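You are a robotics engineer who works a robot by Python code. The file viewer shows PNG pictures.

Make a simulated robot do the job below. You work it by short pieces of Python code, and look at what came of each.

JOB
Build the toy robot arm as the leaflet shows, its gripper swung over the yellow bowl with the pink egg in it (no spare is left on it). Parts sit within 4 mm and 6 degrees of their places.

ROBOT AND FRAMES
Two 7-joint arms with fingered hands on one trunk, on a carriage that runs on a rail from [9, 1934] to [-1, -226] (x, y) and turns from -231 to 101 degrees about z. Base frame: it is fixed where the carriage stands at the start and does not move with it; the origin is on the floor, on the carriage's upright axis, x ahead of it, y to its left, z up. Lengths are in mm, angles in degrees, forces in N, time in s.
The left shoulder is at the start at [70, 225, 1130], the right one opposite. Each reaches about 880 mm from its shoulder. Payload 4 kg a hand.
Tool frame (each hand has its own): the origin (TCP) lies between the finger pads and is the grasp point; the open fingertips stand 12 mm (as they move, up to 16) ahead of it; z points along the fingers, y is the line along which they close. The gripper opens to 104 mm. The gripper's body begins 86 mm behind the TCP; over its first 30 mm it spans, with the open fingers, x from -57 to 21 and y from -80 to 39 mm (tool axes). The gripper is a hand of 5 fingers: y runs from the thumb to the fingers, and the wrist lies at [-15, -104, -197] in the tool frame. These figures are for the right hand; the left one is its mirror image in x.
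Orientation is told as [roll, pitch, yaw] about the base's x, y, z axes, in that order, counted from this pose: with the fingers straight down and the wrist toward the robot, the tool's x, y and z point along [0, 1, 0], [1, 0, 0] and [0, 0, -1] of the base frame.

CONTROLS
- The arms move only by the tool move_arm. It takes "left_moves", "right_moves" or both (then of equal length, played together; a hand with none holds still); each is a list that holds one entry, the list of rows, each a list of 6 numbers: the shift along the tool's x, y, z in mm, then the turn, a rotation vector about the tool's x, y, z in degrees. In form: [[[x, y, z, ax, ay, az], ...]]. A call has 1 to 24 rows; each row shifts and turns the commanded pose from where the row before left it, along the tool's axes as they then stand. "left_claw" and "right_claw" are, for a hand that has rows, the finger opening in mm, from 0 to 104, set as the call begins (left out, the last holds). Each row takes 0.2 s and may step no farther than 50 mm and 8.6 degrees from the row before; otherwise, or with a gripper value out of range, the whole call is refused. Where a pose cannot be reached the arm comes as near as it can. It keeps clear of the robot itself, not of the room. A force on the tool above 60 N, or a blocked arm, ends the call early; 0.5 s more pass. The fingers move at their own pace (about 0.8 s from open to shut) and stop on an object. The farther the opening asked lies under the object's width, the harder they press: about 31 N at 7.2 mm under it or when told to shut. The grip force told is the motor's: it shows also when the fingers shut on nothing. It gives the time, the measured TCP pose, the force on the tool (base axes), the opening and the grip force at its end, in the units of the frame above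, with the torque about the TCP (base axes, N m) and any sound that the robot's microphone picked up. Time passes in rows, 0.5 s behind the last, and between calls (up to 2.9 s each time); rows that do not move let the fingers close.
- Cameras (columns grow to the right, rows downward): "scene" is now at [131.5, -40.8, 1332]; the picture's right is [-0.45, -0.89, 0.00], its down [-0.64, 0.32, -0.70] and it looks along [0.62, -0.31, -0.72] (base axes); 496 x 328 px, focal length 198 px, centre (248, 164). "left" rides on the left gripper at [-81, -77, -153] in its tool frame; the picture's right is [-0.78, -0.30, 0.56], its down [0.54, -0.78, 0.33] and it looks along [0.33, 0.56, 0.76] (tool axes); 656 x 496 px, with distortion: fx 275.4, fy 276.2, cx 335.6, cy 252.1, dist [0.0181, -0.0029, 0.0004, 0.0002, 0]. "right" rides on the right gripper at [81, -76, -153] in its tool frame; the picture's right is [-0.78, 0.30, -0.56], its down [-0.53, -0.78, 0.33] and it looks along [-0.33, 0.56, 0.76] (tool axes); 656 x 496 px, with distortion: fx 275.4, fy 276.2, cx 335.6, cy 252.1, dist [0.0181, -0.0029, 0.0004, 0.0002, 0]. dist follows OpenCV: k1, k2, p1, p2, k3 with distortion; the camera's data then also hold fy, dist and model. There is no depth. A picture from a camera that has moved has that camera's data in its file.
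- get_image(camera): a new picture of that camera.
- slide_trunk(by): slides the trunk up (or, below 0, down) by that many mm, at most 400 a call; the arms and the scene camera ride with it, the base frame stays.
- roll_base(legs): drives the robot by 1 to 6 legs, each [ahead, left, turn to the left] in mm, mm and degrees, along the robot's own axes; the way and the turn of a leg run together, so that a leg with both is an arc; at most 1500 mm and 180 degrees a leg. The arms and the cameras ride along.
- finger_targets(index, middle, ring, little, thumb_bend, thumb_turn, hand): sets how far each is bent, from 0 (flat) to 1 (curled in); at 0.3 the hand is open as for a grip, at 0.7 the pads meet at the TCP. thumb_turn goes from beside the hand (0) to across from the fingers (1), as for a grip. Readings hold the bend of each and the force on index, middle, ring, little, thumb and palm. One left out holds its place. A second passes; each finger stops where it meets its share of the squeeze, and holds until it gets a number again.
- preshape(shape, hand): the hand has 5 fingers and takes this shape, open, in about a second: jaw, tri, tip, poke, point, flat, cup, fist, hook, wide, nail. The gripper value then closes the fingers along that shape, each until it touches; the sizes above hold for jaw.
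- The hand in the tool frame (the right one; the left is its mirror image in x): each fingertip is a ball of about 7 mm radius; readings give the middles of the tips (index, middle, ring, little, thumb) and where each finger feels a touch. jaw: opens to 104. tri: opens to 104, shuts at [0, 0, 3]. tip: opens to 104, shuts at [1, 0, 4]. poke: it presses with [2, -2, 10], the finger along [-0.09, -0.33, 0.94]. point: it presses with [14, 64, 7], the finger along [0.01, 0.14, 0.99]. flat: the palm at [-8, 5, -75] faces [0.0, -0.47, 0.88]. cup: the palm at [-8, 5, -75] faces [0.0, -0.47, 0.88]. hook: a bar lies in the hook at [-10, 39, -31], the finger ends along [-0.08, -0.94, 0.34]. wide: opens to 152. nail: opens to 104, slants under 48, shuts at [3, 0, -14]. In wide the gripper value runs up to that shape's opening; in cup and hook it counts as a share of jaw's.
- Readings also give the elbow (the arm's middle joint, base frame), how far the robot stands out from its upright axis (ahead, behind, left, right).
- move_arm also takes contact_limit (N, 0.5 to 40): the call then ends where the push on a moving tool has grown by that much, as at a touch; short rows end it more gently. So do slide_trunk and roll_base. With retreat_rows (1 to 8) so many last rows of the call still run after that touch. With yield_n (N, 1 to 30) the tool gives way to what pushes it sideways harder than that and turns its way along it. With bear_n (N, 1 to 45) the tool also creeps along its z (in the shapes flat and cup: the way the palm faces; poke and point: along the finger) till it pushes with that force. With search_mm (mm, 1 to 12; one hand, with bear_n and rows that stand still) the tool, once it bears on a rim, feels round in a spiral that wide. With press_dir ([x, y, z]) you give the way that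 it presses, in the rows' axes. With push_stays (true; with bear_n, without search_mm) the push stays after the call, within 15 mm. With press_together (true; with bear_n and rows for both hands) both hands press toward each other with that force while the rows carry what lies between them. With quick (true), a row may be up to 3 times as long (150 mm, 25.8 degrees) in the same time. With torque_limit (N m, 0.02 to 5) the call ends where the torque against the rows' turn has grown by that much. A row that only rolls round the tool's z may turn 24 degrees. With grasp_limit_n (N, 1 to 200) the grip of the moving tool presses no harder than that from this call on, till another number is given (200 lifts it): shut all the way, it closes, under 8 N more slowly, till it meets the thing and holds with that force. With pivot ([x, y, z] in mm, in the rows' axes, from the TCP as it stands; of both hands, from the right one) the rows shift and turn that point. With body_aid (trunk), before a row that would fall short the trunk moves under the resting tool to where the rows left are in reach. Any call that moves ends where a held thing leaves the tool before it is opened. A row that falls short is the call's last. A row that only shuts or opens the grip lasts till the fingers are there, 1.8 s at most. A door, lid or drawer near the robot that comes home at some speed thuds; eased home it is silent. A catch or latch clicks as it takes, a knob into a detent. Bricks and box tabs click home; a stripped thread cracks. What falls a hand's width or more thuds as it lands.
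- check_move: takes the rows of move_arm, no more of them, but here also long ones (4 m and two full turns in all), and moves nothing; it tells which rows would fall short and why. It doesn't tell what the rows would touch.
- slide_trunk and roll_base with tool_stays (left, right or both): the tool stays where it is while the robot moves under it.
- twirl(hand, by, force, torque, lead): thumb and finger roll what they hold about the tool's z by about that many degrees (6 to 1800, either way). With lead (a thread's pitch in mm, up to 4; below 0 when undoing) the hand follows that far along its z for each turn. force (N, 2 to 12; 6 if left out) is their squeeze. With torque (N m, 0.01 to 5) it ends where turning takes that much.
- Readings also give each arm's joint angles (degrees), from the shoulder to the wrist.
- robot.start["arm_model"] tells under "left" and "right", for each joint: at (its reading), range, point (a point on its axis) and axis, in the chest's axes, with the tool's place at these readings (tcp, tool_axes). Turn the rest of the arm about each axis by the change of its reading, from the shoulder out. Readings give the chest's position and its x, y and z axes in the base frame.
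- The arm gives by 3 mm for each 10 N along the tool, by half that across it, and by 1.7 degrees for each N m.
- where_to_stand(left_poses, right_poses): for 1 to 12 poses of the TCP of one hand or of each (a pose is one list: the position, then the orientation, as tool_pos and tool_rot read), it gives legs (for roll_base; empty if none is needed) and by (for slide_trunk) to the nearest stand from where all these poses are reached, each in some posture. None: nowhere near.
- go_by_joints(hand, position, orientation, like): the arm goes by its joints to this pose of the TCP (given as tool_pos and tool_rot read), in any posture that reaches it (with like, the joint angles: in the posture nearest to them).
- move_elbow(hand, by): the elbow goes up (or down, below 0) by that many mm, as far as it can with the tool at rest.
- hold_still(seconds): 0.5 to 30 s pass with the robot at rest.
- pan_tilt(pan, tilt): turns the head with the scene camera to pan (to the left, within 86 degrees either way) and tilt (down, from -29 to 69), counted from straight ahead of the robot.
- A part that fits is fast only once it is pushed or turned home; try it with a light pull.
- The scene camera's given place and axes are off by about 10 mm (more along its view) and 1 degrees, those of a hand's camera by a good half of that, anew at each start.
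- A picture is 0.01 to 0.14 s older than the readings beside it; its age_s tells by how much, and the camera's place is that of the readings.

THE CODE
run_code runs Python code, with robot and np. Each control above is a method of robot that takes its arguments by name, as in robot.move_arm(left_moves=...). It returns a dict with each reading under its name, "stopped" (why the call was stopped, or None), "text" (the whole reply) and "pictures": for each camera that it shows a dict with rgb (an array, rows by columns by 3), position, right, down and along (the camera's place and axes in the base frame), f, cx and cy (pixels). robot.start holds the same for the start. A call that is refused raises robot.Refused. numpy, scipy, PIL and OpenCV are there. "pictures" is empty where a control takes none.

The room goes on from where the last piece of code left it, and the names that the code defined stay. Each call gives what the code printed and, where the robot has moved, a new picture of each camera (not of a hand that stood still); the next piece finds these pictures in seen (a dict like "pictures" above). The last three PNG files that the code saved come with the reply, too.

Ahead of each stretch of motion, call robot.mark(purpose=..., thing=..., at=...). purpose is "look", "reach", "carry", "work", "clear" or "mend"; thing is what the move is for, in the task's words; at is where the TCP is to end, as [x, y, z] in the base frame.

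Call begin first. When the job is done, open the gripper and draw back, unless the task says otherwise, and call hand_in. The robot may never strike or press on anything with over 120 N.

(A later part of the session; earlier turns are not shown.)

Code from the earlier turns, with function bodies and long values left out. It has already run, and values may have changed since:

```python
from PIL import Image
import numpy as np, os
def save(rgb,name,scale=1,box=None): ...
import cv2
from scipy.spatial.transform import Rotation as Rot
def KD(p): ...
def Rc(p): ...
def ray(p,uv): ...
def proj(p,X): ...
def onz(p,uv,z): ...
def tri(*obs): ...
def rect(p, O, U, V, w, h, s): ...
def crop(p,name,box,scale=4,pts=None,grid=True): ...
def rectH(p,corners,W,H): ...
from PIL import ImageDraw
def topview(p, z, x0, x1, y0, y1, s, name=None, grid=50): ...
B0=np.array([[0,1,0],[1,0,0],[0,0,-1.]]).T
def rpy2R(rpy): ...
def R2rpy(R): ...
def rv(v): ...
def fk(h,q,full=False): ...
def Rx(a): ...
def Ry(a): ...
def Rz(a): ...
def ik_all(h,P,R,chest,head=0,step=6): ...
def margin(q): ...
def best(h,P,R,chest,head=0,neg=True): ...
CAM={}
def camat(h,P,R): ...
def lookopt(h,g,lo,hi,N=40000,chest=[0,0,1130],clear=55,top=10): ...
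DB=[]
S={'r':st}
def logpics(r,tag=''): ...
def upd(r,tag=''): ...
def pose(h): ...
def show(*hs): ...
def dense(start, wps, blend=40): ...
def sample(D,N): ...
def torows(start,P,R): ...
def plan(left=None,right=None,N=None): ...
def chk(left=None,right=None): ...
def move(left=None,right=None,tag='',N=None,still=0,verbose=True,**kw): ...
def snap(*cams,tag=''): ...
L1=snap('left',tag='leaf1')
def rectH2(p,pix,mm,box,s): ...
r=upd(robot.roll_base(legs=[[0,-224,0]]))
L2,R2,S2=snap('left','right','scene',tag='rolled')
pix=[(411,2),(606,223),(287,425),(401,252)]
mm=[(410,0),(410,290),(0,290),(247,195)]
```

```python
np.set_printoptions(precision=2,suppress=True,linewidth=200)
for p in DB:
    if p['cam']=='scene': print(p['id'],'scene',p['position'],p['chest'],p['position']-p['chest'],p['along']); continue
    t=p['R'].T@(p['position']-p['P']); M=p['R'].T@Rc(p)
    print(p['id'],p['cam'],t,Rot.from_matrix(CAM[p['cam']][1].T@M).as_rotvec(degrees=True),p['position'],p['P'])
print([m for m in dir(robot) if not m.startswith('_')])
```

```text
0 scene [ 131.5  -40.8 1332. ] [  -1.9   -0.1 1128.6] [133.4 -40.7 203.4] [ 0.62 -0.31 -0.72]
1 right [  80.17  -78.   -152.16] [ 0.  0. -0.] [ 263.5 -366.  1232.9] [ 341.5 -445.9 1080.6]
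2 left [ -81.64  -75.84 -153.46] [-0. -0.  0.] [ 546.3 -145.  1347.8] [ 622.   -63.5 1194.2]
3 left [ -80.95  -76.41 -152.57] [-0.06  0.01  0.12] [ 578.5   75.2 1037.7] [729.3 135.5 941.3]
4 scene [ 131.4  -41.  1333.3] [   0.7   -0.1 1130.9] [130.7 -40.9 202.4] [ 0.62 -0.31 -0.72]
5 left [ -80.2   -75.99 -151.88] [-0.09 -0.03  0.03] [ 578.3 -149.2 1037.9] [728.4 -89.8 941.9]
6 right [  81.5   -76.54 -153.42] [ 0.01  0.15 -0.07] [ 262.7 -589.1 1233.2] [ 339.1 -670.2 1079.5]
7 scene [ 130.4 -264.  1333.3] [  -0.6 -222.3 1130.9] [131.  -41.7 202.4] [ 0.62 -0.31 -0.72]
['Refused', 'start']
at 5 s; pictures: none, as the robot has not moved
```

```python
def G(yaw,lean=0,pitch=0): return Rz(yaw)@B0@Ry(lean)@Rx(pitch)
ch=[0,-223,1130]
for nm,h,P,R in [('B1','left',[515,-178,838],G(-40,15)),('h1','left',[660,-232,850],G(-55,15)),('h2','left',[690,-232,850],G(-70,15)),
   ('B4','right',[490,-440,838],G(40,-15)),('B3','right',[565,-422,838],G(40,-15)),('h2','right',[690,-232,850],G(70,-15)),('h4','right',[750,-232,850],G(70,-15)),('h4','right',[750,-232,850],G(70,-25)),('h3','left',[720,-232,850],G(-70,15))]:
    print(nm,h,best(h,P,R,ch))
robot.mark(purpose='reach',thing='cell',at=[515,-178,838])
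r=upd(robot.preshape(shape='tri',hand='left')); print(r['left_fingertips'],r['left_bend'],r['left_grip_width'])
```

```text
B1 left m=27 L=382 q=[44, 26, -55, 116, 26, -86, 20] el=[295, 134, 911]
h1 left m=42 L=534 q=[80, 20, -89, 79, 61, -50, 7] el=[392, 97, 1071]
h2 left m=39 L=576 q=[81, 17, -89, 66, 84, -45, -27] el=[397, 82, 1077]
B4 right m=17 L=332 q=[106, 60, -129, 127, 40, -43, 46] el=[250, -735, 1170]
B3 right m=32 L=403 q=[93, 54, -111, 112, 50, -44, 33] el=[287, -710, 1134]
h2 right m=42 L=571 q=[81, 19, -90, 67, 86, -45, -28] el=[394, -542, 1080]
h4 right m=31 L=629 q=[82, 9, -89, 43, 99, -46, -48] el=[406, -479, 1081]
h4 right m=36 L=603 q=[80, 13, -89, 55, 81, -40, -35] el=[401, -506, 1073]
h3 left m=35 L=604 q=[81, 12, -89, 55, 91, -46, -36] el=[402, 55, 1078]
[[-8.0, 57.9, 2.9], [9.1, 58.8, 4.7], [25.2, -6.3, -52.3], [36.1, -10.1, -55.6], [-0.3, -58.7, 2.2]] [0.31, 0.3, 0.94, 0.92, 0.3, 0.97] 102.0
at 6 s; pictures: scene
```

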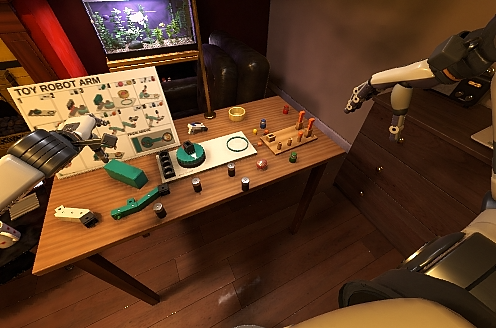

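```python
r=upd(robot.preshape(shape='tri',hand='right')); print(r['right_fingertips'])
robot.mark(purpose='reach',thing='cells',at=[560,-165,960])
r=move(left=[([600,-150,985],G(-20,8))],right=[([450,-490,985],G(22,-8))],left_claw=56,right_claw=56)
print(r['left_fingertips'],r['right_fingertips'])
L3,R3=snap('left','right',tag='way1')
```

```text
[[8.1, 57.7, 2.4], [-9.6, 58.4, 4.6], [-24.7, -7.0, -53.0], [-36.4, -10.5, -56.1], [0.1, -58.7, 2.2]]
t 8.6 stopped: None chest [-0.8, -222.0, 1132.8] [-3.4, -225.7, -0.0]
left [600.9, -149.2, 986.8] [8.0, -0.3, -19.9] F [0.3, 0.6, -0.1] M [0.0, -0.01, 0.0] w 54.5 gf 0.2 tri ff [0.0, 0.0, 0.0, 0.0, 0.0, 0.0] 
   q [80.3, 29.7, -68.8, 101.3, 52.5, -86.8, 42.5] el [371.3, 153.8, 1089.2]
right [452.1, -491.0, 986.4] [-8.2, 0.0, 21.9] F [0.3, 0.3, -0.1] M [0.01, 0.0, 0.02] w 54.3 gf 0.0 tri ff [0.0, 0.0, 0.1, 0.1, 0.0, 0.1] 
   q [-27.4, 112.4, 30.8, 134.2, 74.0, -52.1, 42.8] el [148.0, -758.1, 1247.8]
  >> ["left joints allow a turn about the tool's z of: [130.0, -150.0]", "right joints allow a turn about the tool's z of: [120.0, -210.0]"]
[[-9.5, 35.5, 4.3], [8.5, 35.0, 4.6], [25.4, -6.5, -55.2], [36.4, -9.4, -61.7], [1.0, -36.8, 2.1]] [[9.2, 34.3, 3.7], [-8.6, 35.0, 4.1], [-25.0, -6.8, -55.3], [-35.7, -7.8, -61.6], [0.0, -36.0, 2.4]]
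at 9 s; pictures: scene, right, left
```

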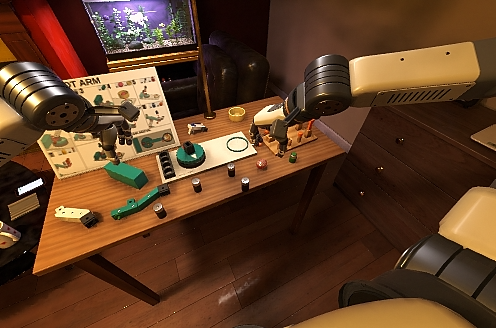

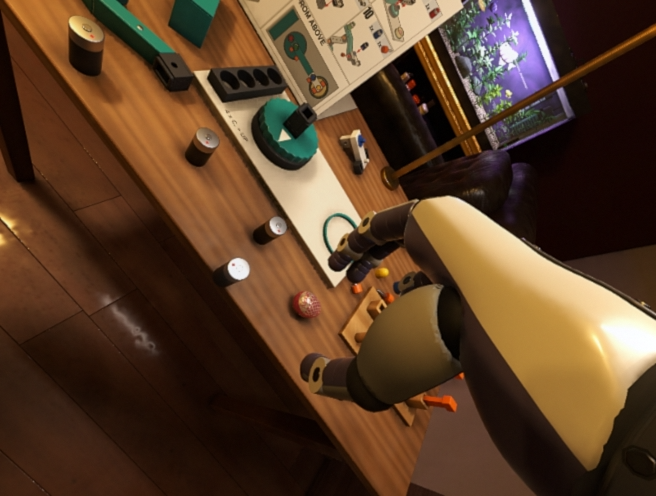

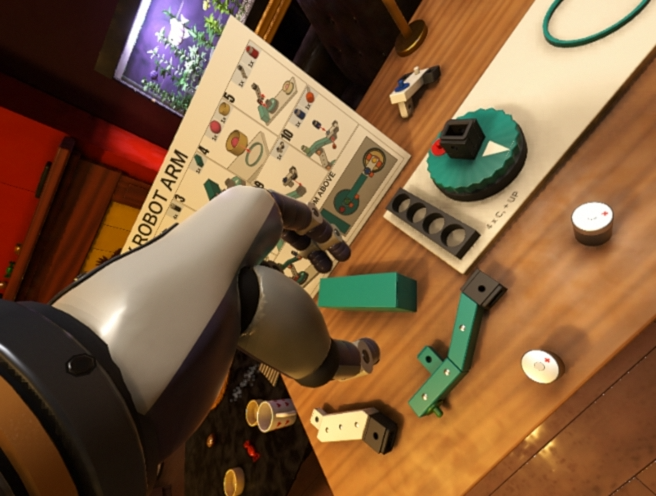

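```python
src = r'''
from scipy.optimize import least_squares
from scipy.ndimage import map_coordinates, gaussian_filter
PAR={}   # name -> np.array
for c in ('left','right','scene'): PAR['c_'+c]=np.zeros(6)
def cal(p,par=None):
    par=par or PAR; c=par['c_'+p['cam']]; M=Rc(p); pos=np.array(p['position'])+M@c[:3]; M=M@rv(c[3:])
    e=par.get('i_%d'%p['id'])
    if e is not None: pos=pos+M@e[:3]; M=M@rv(e[3:])
    q=dict(p); q.update(position=pos,right=M[:,0],down=M[:,1],along=M[:,2]); return q
class Prism:   # convex polygon (u,v) extruded along w, frame (O,F): columns u,v,w
    def __init__(s,O,F,poly,w0,w1,name='',edges=True,skip=()):
        s.O=np.array(O,float);s.F=F;s.name=name;P=np.array(poly,float)
        a=np.sum(P[:,0]*np.roll(P[:,1],-1)-P[:,1]*np.roll(P[:,0],-1))
        s.P=P;s.sg=np.sign(a);s.w0=w0;s.w1=w1;s.edges=edges;s.skip=skip
    def verts(s):
        n=len(s.P); return s.O+np.concatenate([np.c_[s.P,np.full(n,s.w0)],np.c_[s.P,np.full(n,s.w1)]])@s.F.T
    def planes(s):
        d=np.roll(s.P,-1,0)-s.P; n=np.c_[d[:,1],-d[:,0]]*s.sg; n/=np.linalg.norm(n,axis=1)[:,None]
        N=np.r_[np.c_[n,np.zeros(len(n))],[[0,0,1],[0,0,-1]]]; b=np.r_[(n*s.P).sum(1),s.w1,-s.w0]
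        N=N@s.F.T; return N,b+N@s.O
    def curves(s,cam):
        if not s.edges: return []
        V=s.verts();n=len(s.P);E=[]
        for i in range(n):
            j=(i+1)%n
            if 'bot' not in s.skip: E.append(('l',V[i],V[j]))
            if 'top' not in s.skip: E.append(('l',V[n+i],V[n+j]))
            if 'side' not in s.skip: E.append(('l',V[i],V[n+i]))
        return E
def Box(O,F,x,y,z,**k): return Prism(O,F,[(x[0],y[0]),(x[1],y[0]),(x[1],y[1]),(x[0],y[1])],z[0],z[1],**k)
class Cyl(Prism):
    def __init__(s,O,F,r,w0,w1,**k):
        a=np.arange(20)*np.pi/10; Prism.__init__(s,O,F,np.c_[np.cos(a),np.sin(a)]*r,w0,w1,**k); s.r=r
    def curves(s,cam):
        if not s.edges: return []
        E=[]
        if 'bot' not in s.skip: E.append(('c',s.O+s.F[:,2]*s.w0,s.F,s.r))
        if 'top' not in s.skip: E.append(('c',s.O+s.F[:,2]*s.w1,s.F,s.r))
        if 'side' not in s.skip:
            c=s.F.T@(cam-s.O); d=np.hypot(c[0],c[1]); a0=np.arctan2(c[1],c[0]); da=np.arccos(min(abs(s.r)/max(d,1e-6),1))
            for a in (a0-da,a0+da):
                q=s.O+s.F@np.array([s.r*np.cos(a),s.r*np.sin(a),0]); E.append(('l',q+s.F[:,2]*s.w0,q+s.F[:,2]*s.w1))
        return E
class Curve:
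    def __init__(s,*E): s.E=list(E); s.name=''
    def curves(s,cam): return s.E
    planes=None
def Circ(C,F,r): return Curve(('c',np.array(C,float),F,r))
def Line(A,B): return Curve(('l',np.array(A,float),np.array(B,float)))
def evalc(e,t):
    if e[0]=='l': return e[1]+(e[2]-e[1])*t[:,None]
    a=t*2*np.pi; return e[1]+e[3]*(np.cos(a)[:,None]*e[2][:,0]+np.sin(a)[:,None]*e[2][:,1])
def hidden(X,cam,solids,eps=0.35):
    H=np.zeros(len(X),bool); D=cam-X
    for N,b in solids:
        num=b-eps-X@N.T; den=D@N.T
        with np.errstate(all='ignore'): t=num/den
        lo=np.where(den<0,t,-1e9).max(1); hi=np.where(den>0,t,1e9).min(1)
        H|=(np.maximum(lo,0)<np.minimum(hi,1))
    return H
MODELS={}
def handmask(p):
    if 'mask' in p: return p['mask']
    m=np.zeros(p['rgb'].shape[:2],np.uint8)
    if p['cam']!='scene':
        q=cal(p); P,R=campose(p); s=1 if p['cam']=='left' else -1
        fl=(lambda a:np.array(a)) if s==1 else (lambda a:np.array([(681-u,v+10) for u,v in a]))
        cv2.fillPoly(m,[fl([(-20,285),(50,290),(110,245),(240,178),(275,186),(290,225),(280,262),(330,300),(338,350),(300,392),(240,355),(215,335),(180,380),(170,520),(-20,520)]).astype(np.int32)],1)
        roots=fl([(262,205),(268,228),(262,245),(255,255),(290,340)])
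        for tp,ro in zip(p['tips'],roots):
            u=proj(q,P+R@tp)[0]
            cv2.line(m,tuple(int(x) for x in u),tuple(int(x) for x in ro),1,42); cv2.circle(m,tuple(int(x) for x in u),19,1,-1)
        u=proj(q,P+R@p['tips'][0])[0]; cv2.fillPoly(m,[np.array([u,fl([(318,205)])[0],roots[0]]).astype(np.int32)],1)
    p['mask']=m; return m
TN={'left':np.array([-80.8,-76.5,-152.8]),'right':np.array([80.8,-76.5,-152.8])}
MN={'left':CAM['left'][1],'right':CAM['right'][1]}
def campose(p):
    R=Rc(p)@MN[p['cam']].T; u,_,vt=np.linalg.svd(R); R=u@vt
    return np.array(p['position'])-R@TN[p['cam']],R
def model(name,par,p=None):
    f=MODELS[name]
    return f(par,p) if f.__code__.co_argcount>=2 else f(par)
def samples(p,names,occ,step=3.0,usemask=True):
    q=cal(p); cam=q['position']; out=[]
    objs={n:model(n,PAR,p) for n in list(names)+[o for o in occ if o not in names]}
    solids=[o.planes() for n in objs for o in objs[n] if o.planes]
    m=handmask(p); Hh,Ww=m.shape
    for n in names:
        E=[e for o in objs[n] for e in o.curves(cam)]
        for k,e in enumerate(E):
            X=evalc(e,np.linspace(0,1,13)); z=(X-cam)@q['along']
            if z.max()<30: continue
            Lmm=np.linalg.norm(np.diff(X,axis=0),axis=1).sum(); N=int(min(Lmm*q['f']/max(np.median(z),60)/step,70))
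            if N<1: continue
            t=(np.arange(N)+0.5)/N; X=evalc(e,t); Xc=(X-cam)@Rc(q); uv=proj(q,X)
            ok=(Xc[:,2]>30)&(np.abs(Xc[:,:2]).max(1)<1.5*Xc[:,2])&(uv[:,0]>3)&(uv[:,0]<Ww-4)&(uv[:,1]>3)&(uv[:,1]<Hh-4)
            if e[0]=='l': ok&=(np.linalg.norm(uv-proj(q,e[1]),axis=1)>1.3)&(np.linalg.norm(uv-proj(q,e[2]),axis=1)>1.3)
            t=t[ok];X=X[ok];uv=uv[ok]
            if not len(t): continue
            ok=~hidden(X,cam,solids)
            if usemask: ok&=m[uv[:,1].astype(int),uv[:,0].astype(int)]==0
            if not ok.any(): continue
            t=t[ok];uv=uv[ok]; tg=proj(q,evalc(e,t+1e-3))-uv; tg/=np.linalg.norm(tg,axis=1)[:,None]+1e-12
            out.append((n,k,t,uv,np.c_[-tg[:,1],tg[:,0]]))
    return out
def feat(p):
    if 'lab' not in p:
        a=np.asarray(p['rgb']).astype(float); p['lab']=gaussian_filter(a,(0.5,0.5,0))
    return p['lab']
def match(p,sm,rng_,thr=3.5):
    I=feat(p); out=[]; s=np.arange(-rng_-0.5,rng_+0.51,0.25)
    for n,k,t,uv,nr in sm:
        tg=np.c_[nr[:,1],-nr[:,0]]; prof=0
        for o in (-1,0,1):
            Q=uv[:,None]+nr[:,None]*s[None,:,None]+tg[:,None]*o
            prof=prof+np.stack([map_coordinates(I[...,c],[Q[...,1],Q[...,0]],order=1,mode='nearest') for c in range(3)],-1)/3
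        g=np.linalg.norm(prof[:,4:]-prof[:,:-4],axis=2); g=gaussian_filter(g,(0,1.2)); ss=s[2:-2]
        pk=np.zeros_like(g,bool); pk[:,1:-1]=(g[:,1:-1]>=g[:,:-2])&(g[:,1:-1]>g[:,2:])
        sc=np.where(pk&(g>thr),np.sqrt(g)*np.exp(-0.5*(ss/(0.7*rng_))**2),0); i=sc.argmax(1); ok=sc.max(1)>0
        r_=np.arange(len(i)); i=np.clip(i,1,g.shape[1]-2); a,b,c=g[r_,i-1],g[r_,i],g[r_,i+1]
        d=ss[i]+0.25*np.clip(0.5*(a-c)/(a-2*b+c-1e-9),-1,1)
        if ok.any(): out.append((n,k,t[ok],(uv+nr*d[:,None])[ok],nr[ok],np.minimum(b[ok]/20,1)**0.5))
    return out
PRI={}
def fit(views,free,ranges=(3,2,1.5),occ=(),pts=(),step=3.0,verbose=True,usemask=True,thr=3.5):
    # views: list of (picture, model names); free: {par: indices or None}; pts: (picture, fn(par)->X, uv)
    keys=[(k,i) for k,v in free.items() for i in (range(len(PAR[k])) if v is None else v)]
    def setp(x):
        par={k:v.copy() for k,v in PAR.items()}
        for (k,i),v in zip(keys,x): par[k][i]=v
        return par
    for rg in ranges:
        M=[(p,match(p,samples(p,nm,occ,step,usemask),rg,thr)) for p,nm in views] if rg else []
        def res(x,split=False):
            par=setp(x); out=[]; cache={}
            for p,mm in M:
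                q=cal(p,par); cur={}; XX=[];UV=[];NR=[];W=[]
                for n,k,t,uv,nr,w in mm:
                    if n not in cur:
                        if MODELS[n].__code__.co_argcount>=2: ob=model(n,par,p)
                        else:
                            if n not in cache: cache[n]=model(n,par)
                            ob=cache[n]
                        cur[n]=[e for o in ob for e in o.curves(q['position'])]
                    XX.append(evalc(cur[n][k],t));UV.append(uv);NR.append(nr);W.append(w)
                out.append(((proj(q,np.concatenate(XX))-np.concatenate(UV))*np.concatenate(NR)).sum(1)*np.concatenate(W) if XX else np.zeros(0))
            out.append(np.concatenate([(proj(cal(p,par),f(par))[0]-uv)*(1.5 if not rg else 0.5) for p,f,uv in pts]) if pts else np.zeros(0))
            out.append(np.array([(par[k][i]-PRI[k][0][i])/PRI[k][1][i]*0.5 for k,i in keys if k in PRI]))
            return out if split else np.concatenate(out)
        x0=np.array([PAR[k][i] for k,i in keys])
        sol=least_squares(res,x0,loss='soft_l1',f_scale=max(0.3,(rg or 4)/5),x_scale='jac',max_nfev=12,diff_step=None)
        PAR.update(setp(sol.x))
    if verbose:
        o=res(sol.x,True)
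        print('rms',[(p['id'],len(r),round(float(np.sqrt(np.mean(r**2))),2)) for (p,_),r in zip(M,o) if len(r)],'pts',np.round(np.sqrt(np.mean(o[-2]**2)),2) if pts else '')
        try: sd=np.sqrt(np.diag(np.linalg.inv(sol.jac.T@sol.jac)))*0.6
        except Exception: sd=np.full(len(keys),np.nan)
        for k in free: print(' ',k,PAR[k],'+-',np.array([s for (kk,i),s in zip(keys,sd) if kk==k]))
def over(p,names,name,box=None,scale=4,occ=(),pts=None,usemask=False):
    Hh,Ww=p['rgb'].shape[:2]; sm=samples(p,names,occ,max(0.8,5/scale),usemask) if names else []
    if box is None:
        uv=np.concatenate([s[3] for s in sm]); box=(int(max(uv[:,0].min()-15,0)),int(max(uv[:,1].min()-15,0)),int(min(uv[:,0].max()+15,Ww)),int(min(uv[:,1].max()+15,Hh)))
        scale=min(10,1200/max(box[2]-box[0],box[3]-box[1]))
    im=crop(p,name,box,scale,pts=pts); d=ImageDraw.Draw(im)
    for s in sm:
        for u,v in s[3]:
            x=(u+0.5-box[0])*scale;y=(v+0.5-box[1])*scale; d.ellipse([x-1,y-1,x+1,y+1],fill=(0,255,255))
    im.save(name); return im
'''
open('lib1.py','w').write(src); exec(src)
I3=np.eye(3)
PAR['tz']=np.array([795.])
PAR['table']=np.array([490,130,0,500,1000.])  # near-left corner, yaw, depth, length
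PAR['plate']=np.array([700,-380,0,150,360,8.])  # centre, yaw, size x, size y, top height
PAR['leaf']=np.array([805,110,800,0,23,410,290.])
PAR['cover']=np.array([710,-95,40,148,42,55.])
def plateF(par): a=par['plate']; return np.array([a[0],a[1],par['tz'][0]+a[5]]),Rz(a[2])
def m_plate(par):
    O,F=plateF(par);a=par['plate']; return [Box(O,F,(-a[3]/2,a[3]/2),(-a[4]/2,a[4]/2),(-a[5],0),skip=('bot','side'))]
def m_table(par):
    a=par['table']; return [Box([a[0],a[1],par['tz'][0]],Rz(a[2]),(0,a[3]),(-a[4],0),(-20,0),skip=('bot','side'))]
def leafF(par): a=par['leaf']; return a[:3],Rz(a[3])@Ry(a[4])@np.array([[0,-1,0],[0,0,1],[-1,0,0.]]).T
def m_leaf(par):
    O,F=leafF(par);a=par['leaf']; return [Box(O,F,(0,a[5]),(0,a[6]),(-1,0),skip=('bot','side'))]
def m_cover(par):
    a=par['cover']; return [Box([a[0],a[1],par['tz'][0]],Rz(a[2]),(-a[3]/2,a[3]/2),(-a[4]/2,a[4]/2),(0,a[5]))]
MODELS.update(plate=m_plate,table=m_table,leaf=m_leaf,cover=m_cover)
vt=lambda n,i:(lambda par:MODELS[n](par)[0].verts()[i])
pNR,pFR,pFL,pNL=[vt('plate',i) for i in (4,5,6,7)]
lBL,lBR,lTR,lTL=[vt('leaf',i) for i in (4,5,6,7)]
cA,cB,cC,cD=[vt('cover',i) for i in (4,5,6,7)]  # near-right, far-right, far-left, near-left
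tNR,tFR,tFL,tNL=[vt('table',i) for i in (4,5,6,7)]
L0=DB[2];R0=DB[1];S0=DB[0]
PTS=[(L0,lTR,(457,38)),(L0,lBR,(531,195.5)),(L0,lBL,(352,301)),(L0,pFL,(490,237)),(L0,pNL,(547,306)),(L0,tNL,(402,463)),(L0,cB,(423,267.5)),(L0,cA,(499,289)),(L0,cD,(494,316)),(L0,cC,(415,286)),
(L1,lTL,(279,131)),(L1,lBL,(433,331)),(L1,cB,(625,197)),(L1,cC,(620,236)),
(L2,lTR,(411,2)),(L2,lBR,(605,221.5)),(L2,lBL,(287,425)),(L2,pFL,(530.5,294)),(L2,cB,(394,347.5)),(L2,cA,(565,400)),(L2,cD,(549,480)),
(L3,lTR,(232,15)),(L3,lBR,(411,157)),(L3,pFL,(384,216)),(L3,pNL,(464,273)),(L3,cA,(398,272)),(L3,cD,(397,310)),
(R0,lBR,(272,111)),(R0,pFL,(223.5,85.5)),(R0,pNL,(178.5,122.5)),(R0,pFR,(357.5,195)),(R0,pNR,(338,239.5)),(R0,cB,(159,10)),(R0,cA,(172,72)),(R0,cD,(142,65)),
(R2,pFR,(280,131)),(R2,pNR,(247.5,173.5)),(R2,tNR,(361,323)),(R2,tFR,(401,169)),(R3,pNL,(195,71)),(R3,pNR,(334,286)),(R3,lBR,(352,93)),
(S0,lTL,(93,74.5)),(S0,lTR,(213.5,57)),(S0,lBR,(231,131)),(S0,lBL,(128.5,159)),(S0,pFL,(212,138.5)),(S0,pNL,(225,162)),(S0,tNL,(130,235)),(S0,tNR,(383,136.5)),(S0,tFR,(310,87.5)),(S0,pNR,(303.5,137)),(S0,pFR,(285,119)),
(S2,tNL,(33,272)),(S2,tNR,(347,151)),(S2,tFR,(278,96)),(S2,lTL,(8,89)),(S2,lTR,(155,66)),(S2,lBR,(179,145))]
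for c,(a,b) in dict(left=(4,0.5),right=(4,0.5),scene=(8,1)).items(): PRI['c_'+c]=(np.zeros(6),np.array([a]*3+[b]*3))
fit([],dict(c_left=None,c_right=None,c_scene=None,tz=None,table=None,plate=[0,1,2,3,4],leaf=None,cover=None),ranges=(0,0),pts=PTS)
print([(p['id'],uv,np.round(proj(cal(p),f(PAR))[0]-uv,1).tolist()) for p,f,uv in PTS if np.abs(proj(cal(p),f(PAR))[0]-uv).max()>1.5])
```

```text
rms [] pts 6.71
  c_left [-10.56   5.58   5.71   0.06  -0.66   0.22] +- [1.22 2.03 1.65 0.18 0.1  0.08]
  c_right [-0.28 -5.63  8.37  0.49 -0.02  0.34] +- [2.17 2.58 2.41 0.23 0.2  0.16]
  c_scene [-8.14  2.16  4.02 -0.49  0.44 -0.61] +- [3.03 3.63 2.08 0.21 0.18 0.13]
  tz [785.3] +- [1.85]
  table [ 499.99  146.55   -0.65  515.76 1033.34] +- [1.9  1.74 0.13 3.1  2.68]
  plate [ 704.84 -373.85   -0.75  150.01  358.85    8.  ] +- [1.59 1.47 0.17 0.82 1.16]
  leaf [812.38 125.72 790.58  -0.31  29.51 418.   297.09] +- [1.83 1.58 1.71 0.12 0.27 0.8  0.94]
  cover [714.04 -91.5   40.47 132.44  42.21  49.99] +- [1.36 1.49 0.15 0.32 0.26 1.08]
[(2, (494, 316), [-3.9, -2.7]), (8, (411, 157), [0.4, -1.6]), (8, (397, 310), [0.6, -2.5]), (1, (272, 111), [-0.9, 2.0]), (1, (338, 239.5), [1.7, -0.0]), (1, (142, 65), [-1.4, -1.7]), (9, (352, 93), [-40.8, 24.7]), (0, (130, 235), [0.4, -2.0])]
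at 9 s; pictures: none, as the robot has not moved
```

```python
PTS=[x for x in PTS if not (x[0]['id']==9 and x[2]==(352,93))]
fit([],dict(c_left=None,c_right=None,c_scene=None,tz=None,table=None,plate=[0,1,2,3,4],leaf=None,cover=None),ranges=(0,0),pts=PTS)
c=cal
print('holder',tri((c(L0),(498.5,231)),(c(L2),(544,280))),tri((c(L0),(518,223)),(c(L2),(585,254))),tri((c(L0),(552,296)),(c(R0),(190,118.5))),tri((c(L0),(573,284)),(c(R0),(207,130))))
print('ring',tri((c(R0),(332.5,201.5)),(c(R2),(242,131)),(c(S2),(237,143))))
print('B1',tri((c(L0),(589,385)),(c(R0),(113,136)),(c(L3),(540,366)),(c(R3),(86,28))))
print('B2',tri((c(R0),(216,174)),(c(L3),(594,215)),(c(R3),(208,138)),(c(R2),(59,64))))
print('B3',tri((c(R0),(286,215)),(c(R3),(277,226)),(c(R2),(163,128))))
print('B4',tri((c(R0),(275.5,254)),(c(R3),(238,268)),(c(R2),(138,167))))
crop(L3,'a.png',(370,40,560,290),6)
crop(R3,'b.png',(170,50,400,300),5)
```

```text
rms [] pts 1.29
  c_left [-10.44   4.36   4.58  -0.02  -0.58   0.24] +- [1.2  2.1  1.63 0.18 0.1  0.09]
  c_right [ 0.6  -5.87  5.85  0.43  0.15  0.2 ] +- [2.12 2.6  2.25 0.23 0.19 0.16]
  c_scene [-7.2  -0.05  2.57 -0.58  0.49 -0.7 ] +- [3.07 3.64 2.06 0.22 0.18 0.13]
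  tz [787.29] +- [1.82]
  table [ 498.65  145.04   -0.59  516.64 1034.03] +- [1.98 1.8  0.14 3.04 2.74]
  plate [ 703.8  -375.13   -0.61  149.35  359.24    8.  ] +- [1.57 1.48 0.16 0.78 1.06]
  leaf [811.79 124.88 790.58  -0.3   29.61 418.59 297.81] +- [1.8  1.59 1.76 0.12 0.28 0.86 0.98]
  cover [713.11 -92.56  40.51 132.36  42.21  48.93] +- [1.33 1.52 0.15 0.32 0.27 1.08]
holder (array([ 775.2 , -210.53,  808.14]), [0.1, 0.1]) (array([ 763.11, -240.12,  823.79]), [0.8, 0.8]) (array([ 638.68, -208.03,  812.54]), [0.3, 0.3]) (array([ 640.74, -238.9 ,  813.41]), [1.1, 1.1])
ring (array([ 699.83, -501.17,  804.82]), [3.2, 0.6, 3.8])
B1 (array([ 520.23, -169.55,  826.19]), [1.8, 1.1, 0.8, 2.2])
B2 (array([ 564.24, -295.72,  828.59]), [1.8, 1.4, 1.5, 2.2])
B3 (array([ 575.56, -424.85,  828.11]), [0.7, 1.4, 2.0])
B4 (array([ 497.34, -440.86,  826.63]), [0.5, 0.8, 1.2])
at 9 s; pictures: a.png, b.png
```

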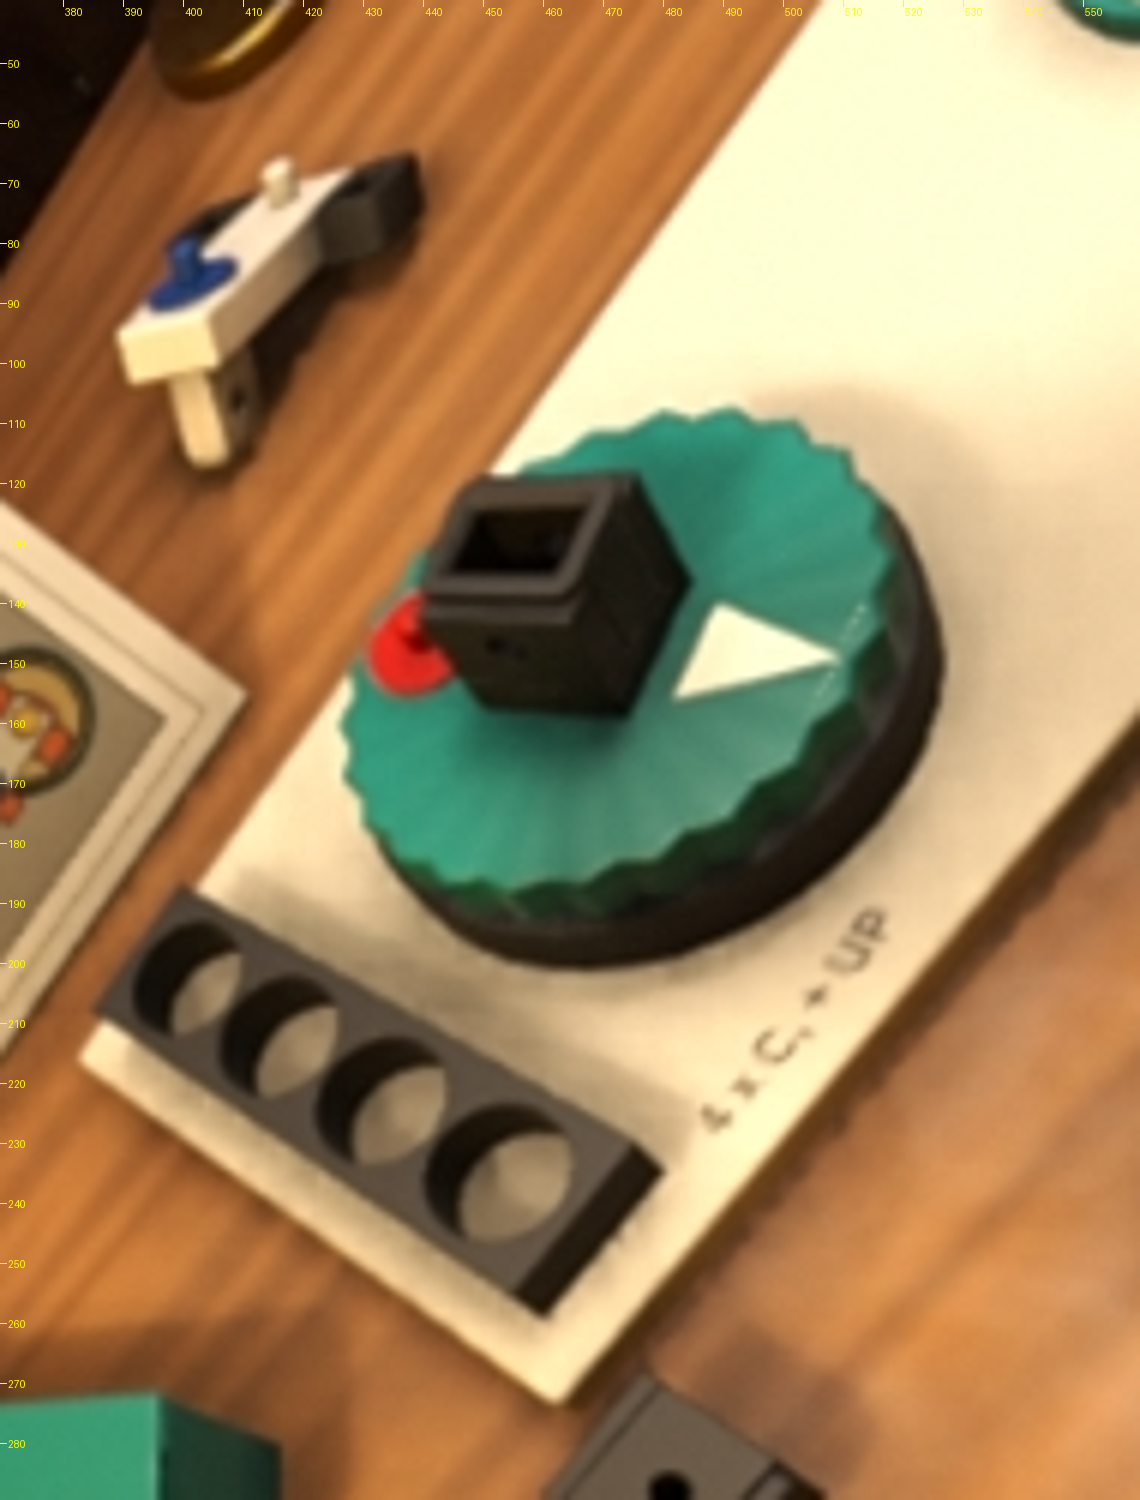

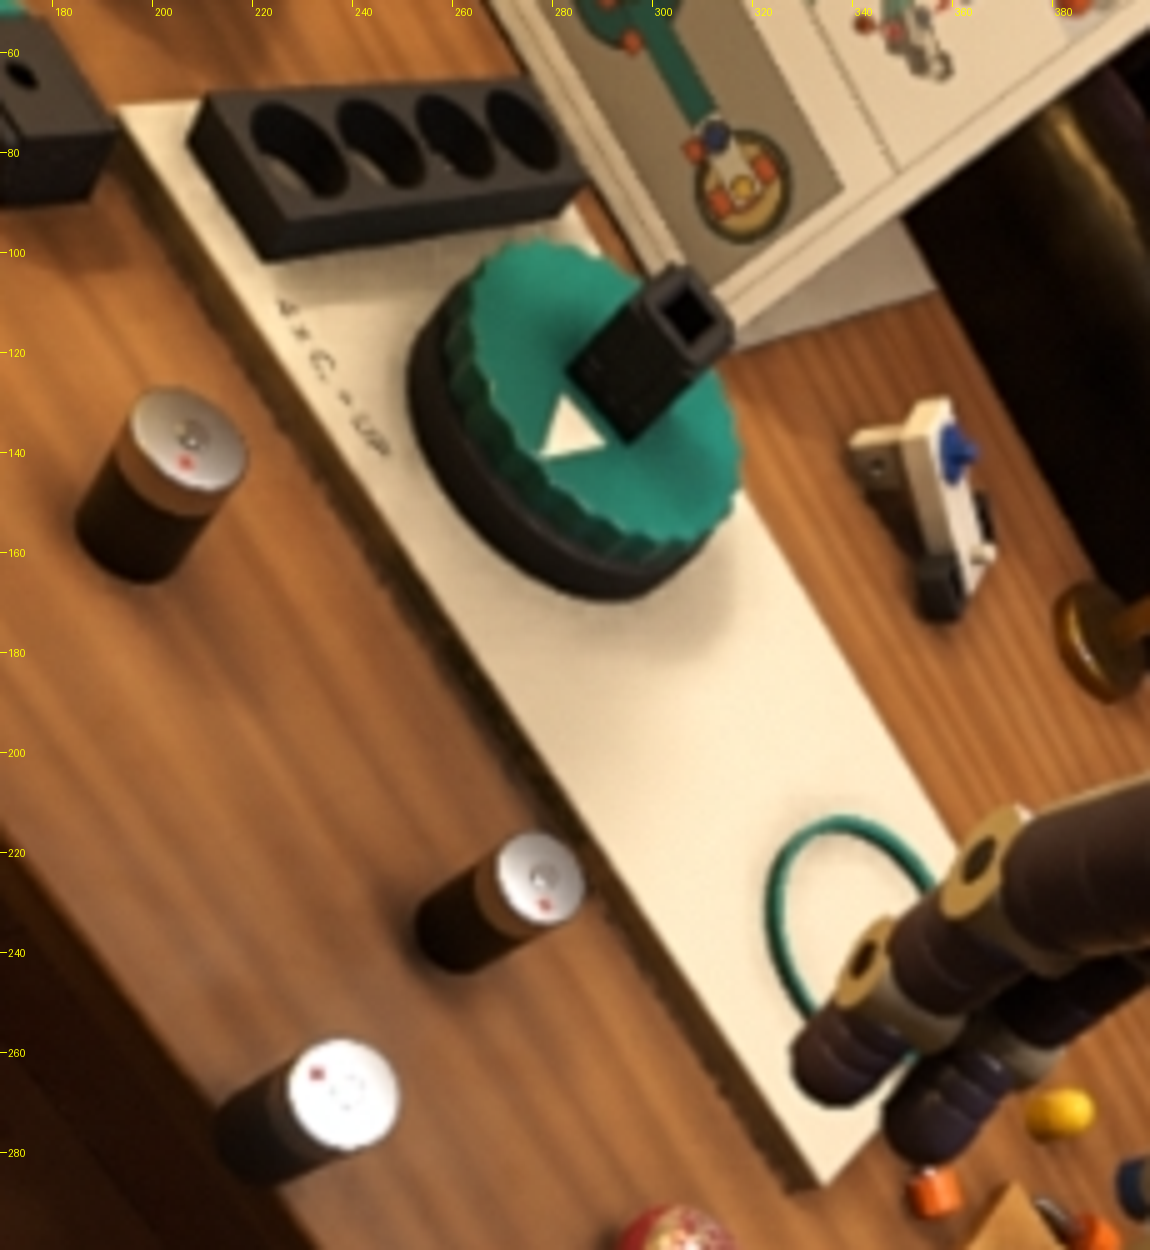

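```python
PAR['plate'][5]=10; PAR['tz'][0]=784
PAR['holder']=np.array([0,150,126,35,18,30,13.5])  # plate x,y, size x,y, height, pitch, hole r
PAR['ring']=np.array([0,-127,40,44,4.])
PAR['drum']=np.array([0,58,52,18.])
PAR['cell']=np.array([13,45.])
for k,v in dict(B1=(520,-169.5),B2=(564,-295.7),B3=(575.5,-424.8),B4=(497.3,-440.9)).items(): PAR[k]=np.array(v)
def holes(par):
    O,F=plateF(par);a=par['holder']; return [O+F@np.array([a[0]+(i-1.5)*a[5],a[1],a[4]]) for i in range(4)]
def m_holder(par):
    O,F=plateF(par);a=par['holder']
    return [Box(O+F@np.array([a[0],a[1],0]),F,(-a[2]/2,a[2]/2),(-a[3]/2,a[3]/2),(0,a[4]))]+[Circ(h,F,a[6]) for h in holes(par)]
def m_ring(par):
    O,F=plateF(par);a=par['ring']; return [Cyl(O+F@np.array([a[0],a[1],0]),F,a[3],0,a[4],skip=('side',))]
def m_drum(par):
    O,F=plateF(par);a=par['drum']; C=O+F@np.array([a[0],a[1],0])
    return [Cyl(C,F,a[2],0,a[3],skip=('top',)),Cyl(C,F,a[2]-2,a[3],a[3]+15,edges=False),Cyl(C,F,18,a[3],a[3]+48,edges=False)]
MODELS.update(holder=m_holder,ring=m_ring,drum=m_drum)
def mk(k): return lambda par:[Cyl([par[k][0],par[k][1],par['tz'][0]],I3,par['cell'][0],0,par['cell'][1])]
for k in ('B1','B2','B3','B4'): MODELS[k]=mk(k)
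hv=lambda i:(lambda par:m_holder(par)[0].verts()[i])
PTS2=[(L3,hv(6),(385.5,208)),(L3,hv(5),(400,187)),(L3,hv(4),(475,230)),(L3,hv(7),(455,255)),(L3,hv(3),(460,259)),(L3,hv(0),(480,234.5)),
(R3,hv(7),(211.5,68)),(R3,hv(4),(227,93.5)),(R3,hv(0),(223,102)),(R3,hv(3),(207,78)),(R3,hv(6),(275,65)),(R3,hv(5),(286,87)),(L2,hv(6),(544,280)),(L2,hv(5),(585,254)),(L0,hv(6),(498.5,231)),(L0,hv(7),(552,296))]
bt=lambda k:(lambda par:np.array([*par[k],par['tz'][0]+par['cell'][1]]))
PTS2+=[(L0,bt('B1'),(589,385)),(R0,bt('B1'),(113,136)),(L3,bt('B1'),(540,366)),(R3,bt('B1'),(86,28)),(R0,bt('B2'),(216,174)),(L3,bt('B2'),(594,215)),(R3,bt('B2'),(207,137.5)),(R2,bt('B2'),(59,64)),
(R0,bt('B3'),(286,215)),(R3,bt('B3'),(277.5,225)),(R2,bt('B3'),(163,128)),(R0,bt('B4'),(275.5,254)),(R3,bt('B4'),(238,268)),(R2,bt('B4'),(138,167))]
FR=dict(c_left=None,c_right=None,c_scene=None,tz=None,table=None,plate=None,leaf=None,cover=None,holder=[0,1,2,3,4],cell=[1],B1=None,B2=None,B3=None,B4=None)
fit([],FR,ranges=(0,),pts=PTS+PTS2,verbose=False)
ALL=['table','plate','leaf','cover','holder','ring','drum','B1','B2','B3','B4']
VW=[(p,ALL) for p in (L0,L1,L2,L3,R0,R2,R3)]
fit([(p,['ring','drum']) for p in (L0,L3,R0,R2,R3)],dict(ring=[0,1,3],drum=[0,1,2]),ranges=(5,3,2),occ=ALL)
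FR.update(holder=None,cell=None,ring=[0,1,3,4],drum=[0,1,2])
import time;t0=time.time()
fit(VW+[(S0,ALL),(S2,ALL)],FR,ranges=(3,2,1.5),pts=PTS+PTS2); print(time.time()-t0)
over(L3,ALL,'a.png',(220,0,656,400),3.3);over(R3,ALL,'b.png',(0,0,420,380),3.3);over(R0,ALL,'c.png',(0,0,420,330),3.3)
```

```text
rms [(2, 35, 0.2), (8, 86, 0.51), (1, 94, 0.53), (6, 111, 0.49), (9, 78, 0.5)] pts 
  ring [   1.81 -128.46   40.     45.38    4.  ] +- [0.15 0.17 0.13]
  drum [ 1.49 60.77 52.06 18.  ] +- [0.17 0.11 0.11]
rms [(2, 707, 0.34), (3, 216, 0.48), (5, 711, 0.32), (8, 846, 0.51), (1, 762, 0.4), (6, 578, 0.45), (9, 788, 0.37), (0, 566, 0.27), (7, 621, 0.27)] pts 0.63
  c_left [-10.1    1.74   4.47  -0.22  -0.23   0.3 ] +- [0.23 0.36 0.28 0.03 0.02 0.02]
  c_right [ 7.73 -7.57  7.25  0.48 -0.21 -0.15] +- [0.38 0.41 0.36 0.04 0.04 0.02]
  c_scene [ 0.12 -5.22  5.13 -0.9   0.29 -0.94] +- [0.75 0.91 0.54 0.06 0.05 0.03]
  tz [782.88] +- [0.34]
  table [ 494.82  144.02   -0.1   516.11 1038.28] +- [0.32 0.3  0.03 0.52 0.69]
  plate [ 701.1  -376.37   -0.24  148.46  359.57   18.71] +- [0.28 0.3  0.04 0.17 0.32 0.24]
  leaf [811.59 123.68 790.01  -0.43  30.06 420.31 299.73] +- [0.37 0.28 0.34 0.04 0.08 0.16 0.2 ]
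  cover [712.56 -94.63  40.61 131.84  42.4   56.46] +- [0.26 0.27 0.07 0.1  0.1  0.25]
  holder [  0.3  150.1  124.28  35.4   20.01  29.65  13.64] +- [0.15 0.16 0.22 0.09 0.16 0.07 0.05]
  cell [12.49 48.85] +- [0.04 0.29]
  B1 [ 519.89 -172.37] +- [0.24 0.28]
  B2 [ 565.11 -297.21] +- [0.25 0.28]
  B3 [ 579.25 -426.36] +- [0.35 0.29]
  B4 [ 499.99 -443.11] +- [0.34 0.27]
  ring [   1.73 -127.96   40.     45.35    2.45] +- [0.27 0.25 0.13 0.39]
  drum [ 1.19 60.37 51.75 18.  ] +- [0.22 0.2  0.14]
78.77288103103638
at 9 s; pictures: a.png, b.png, c.png
```

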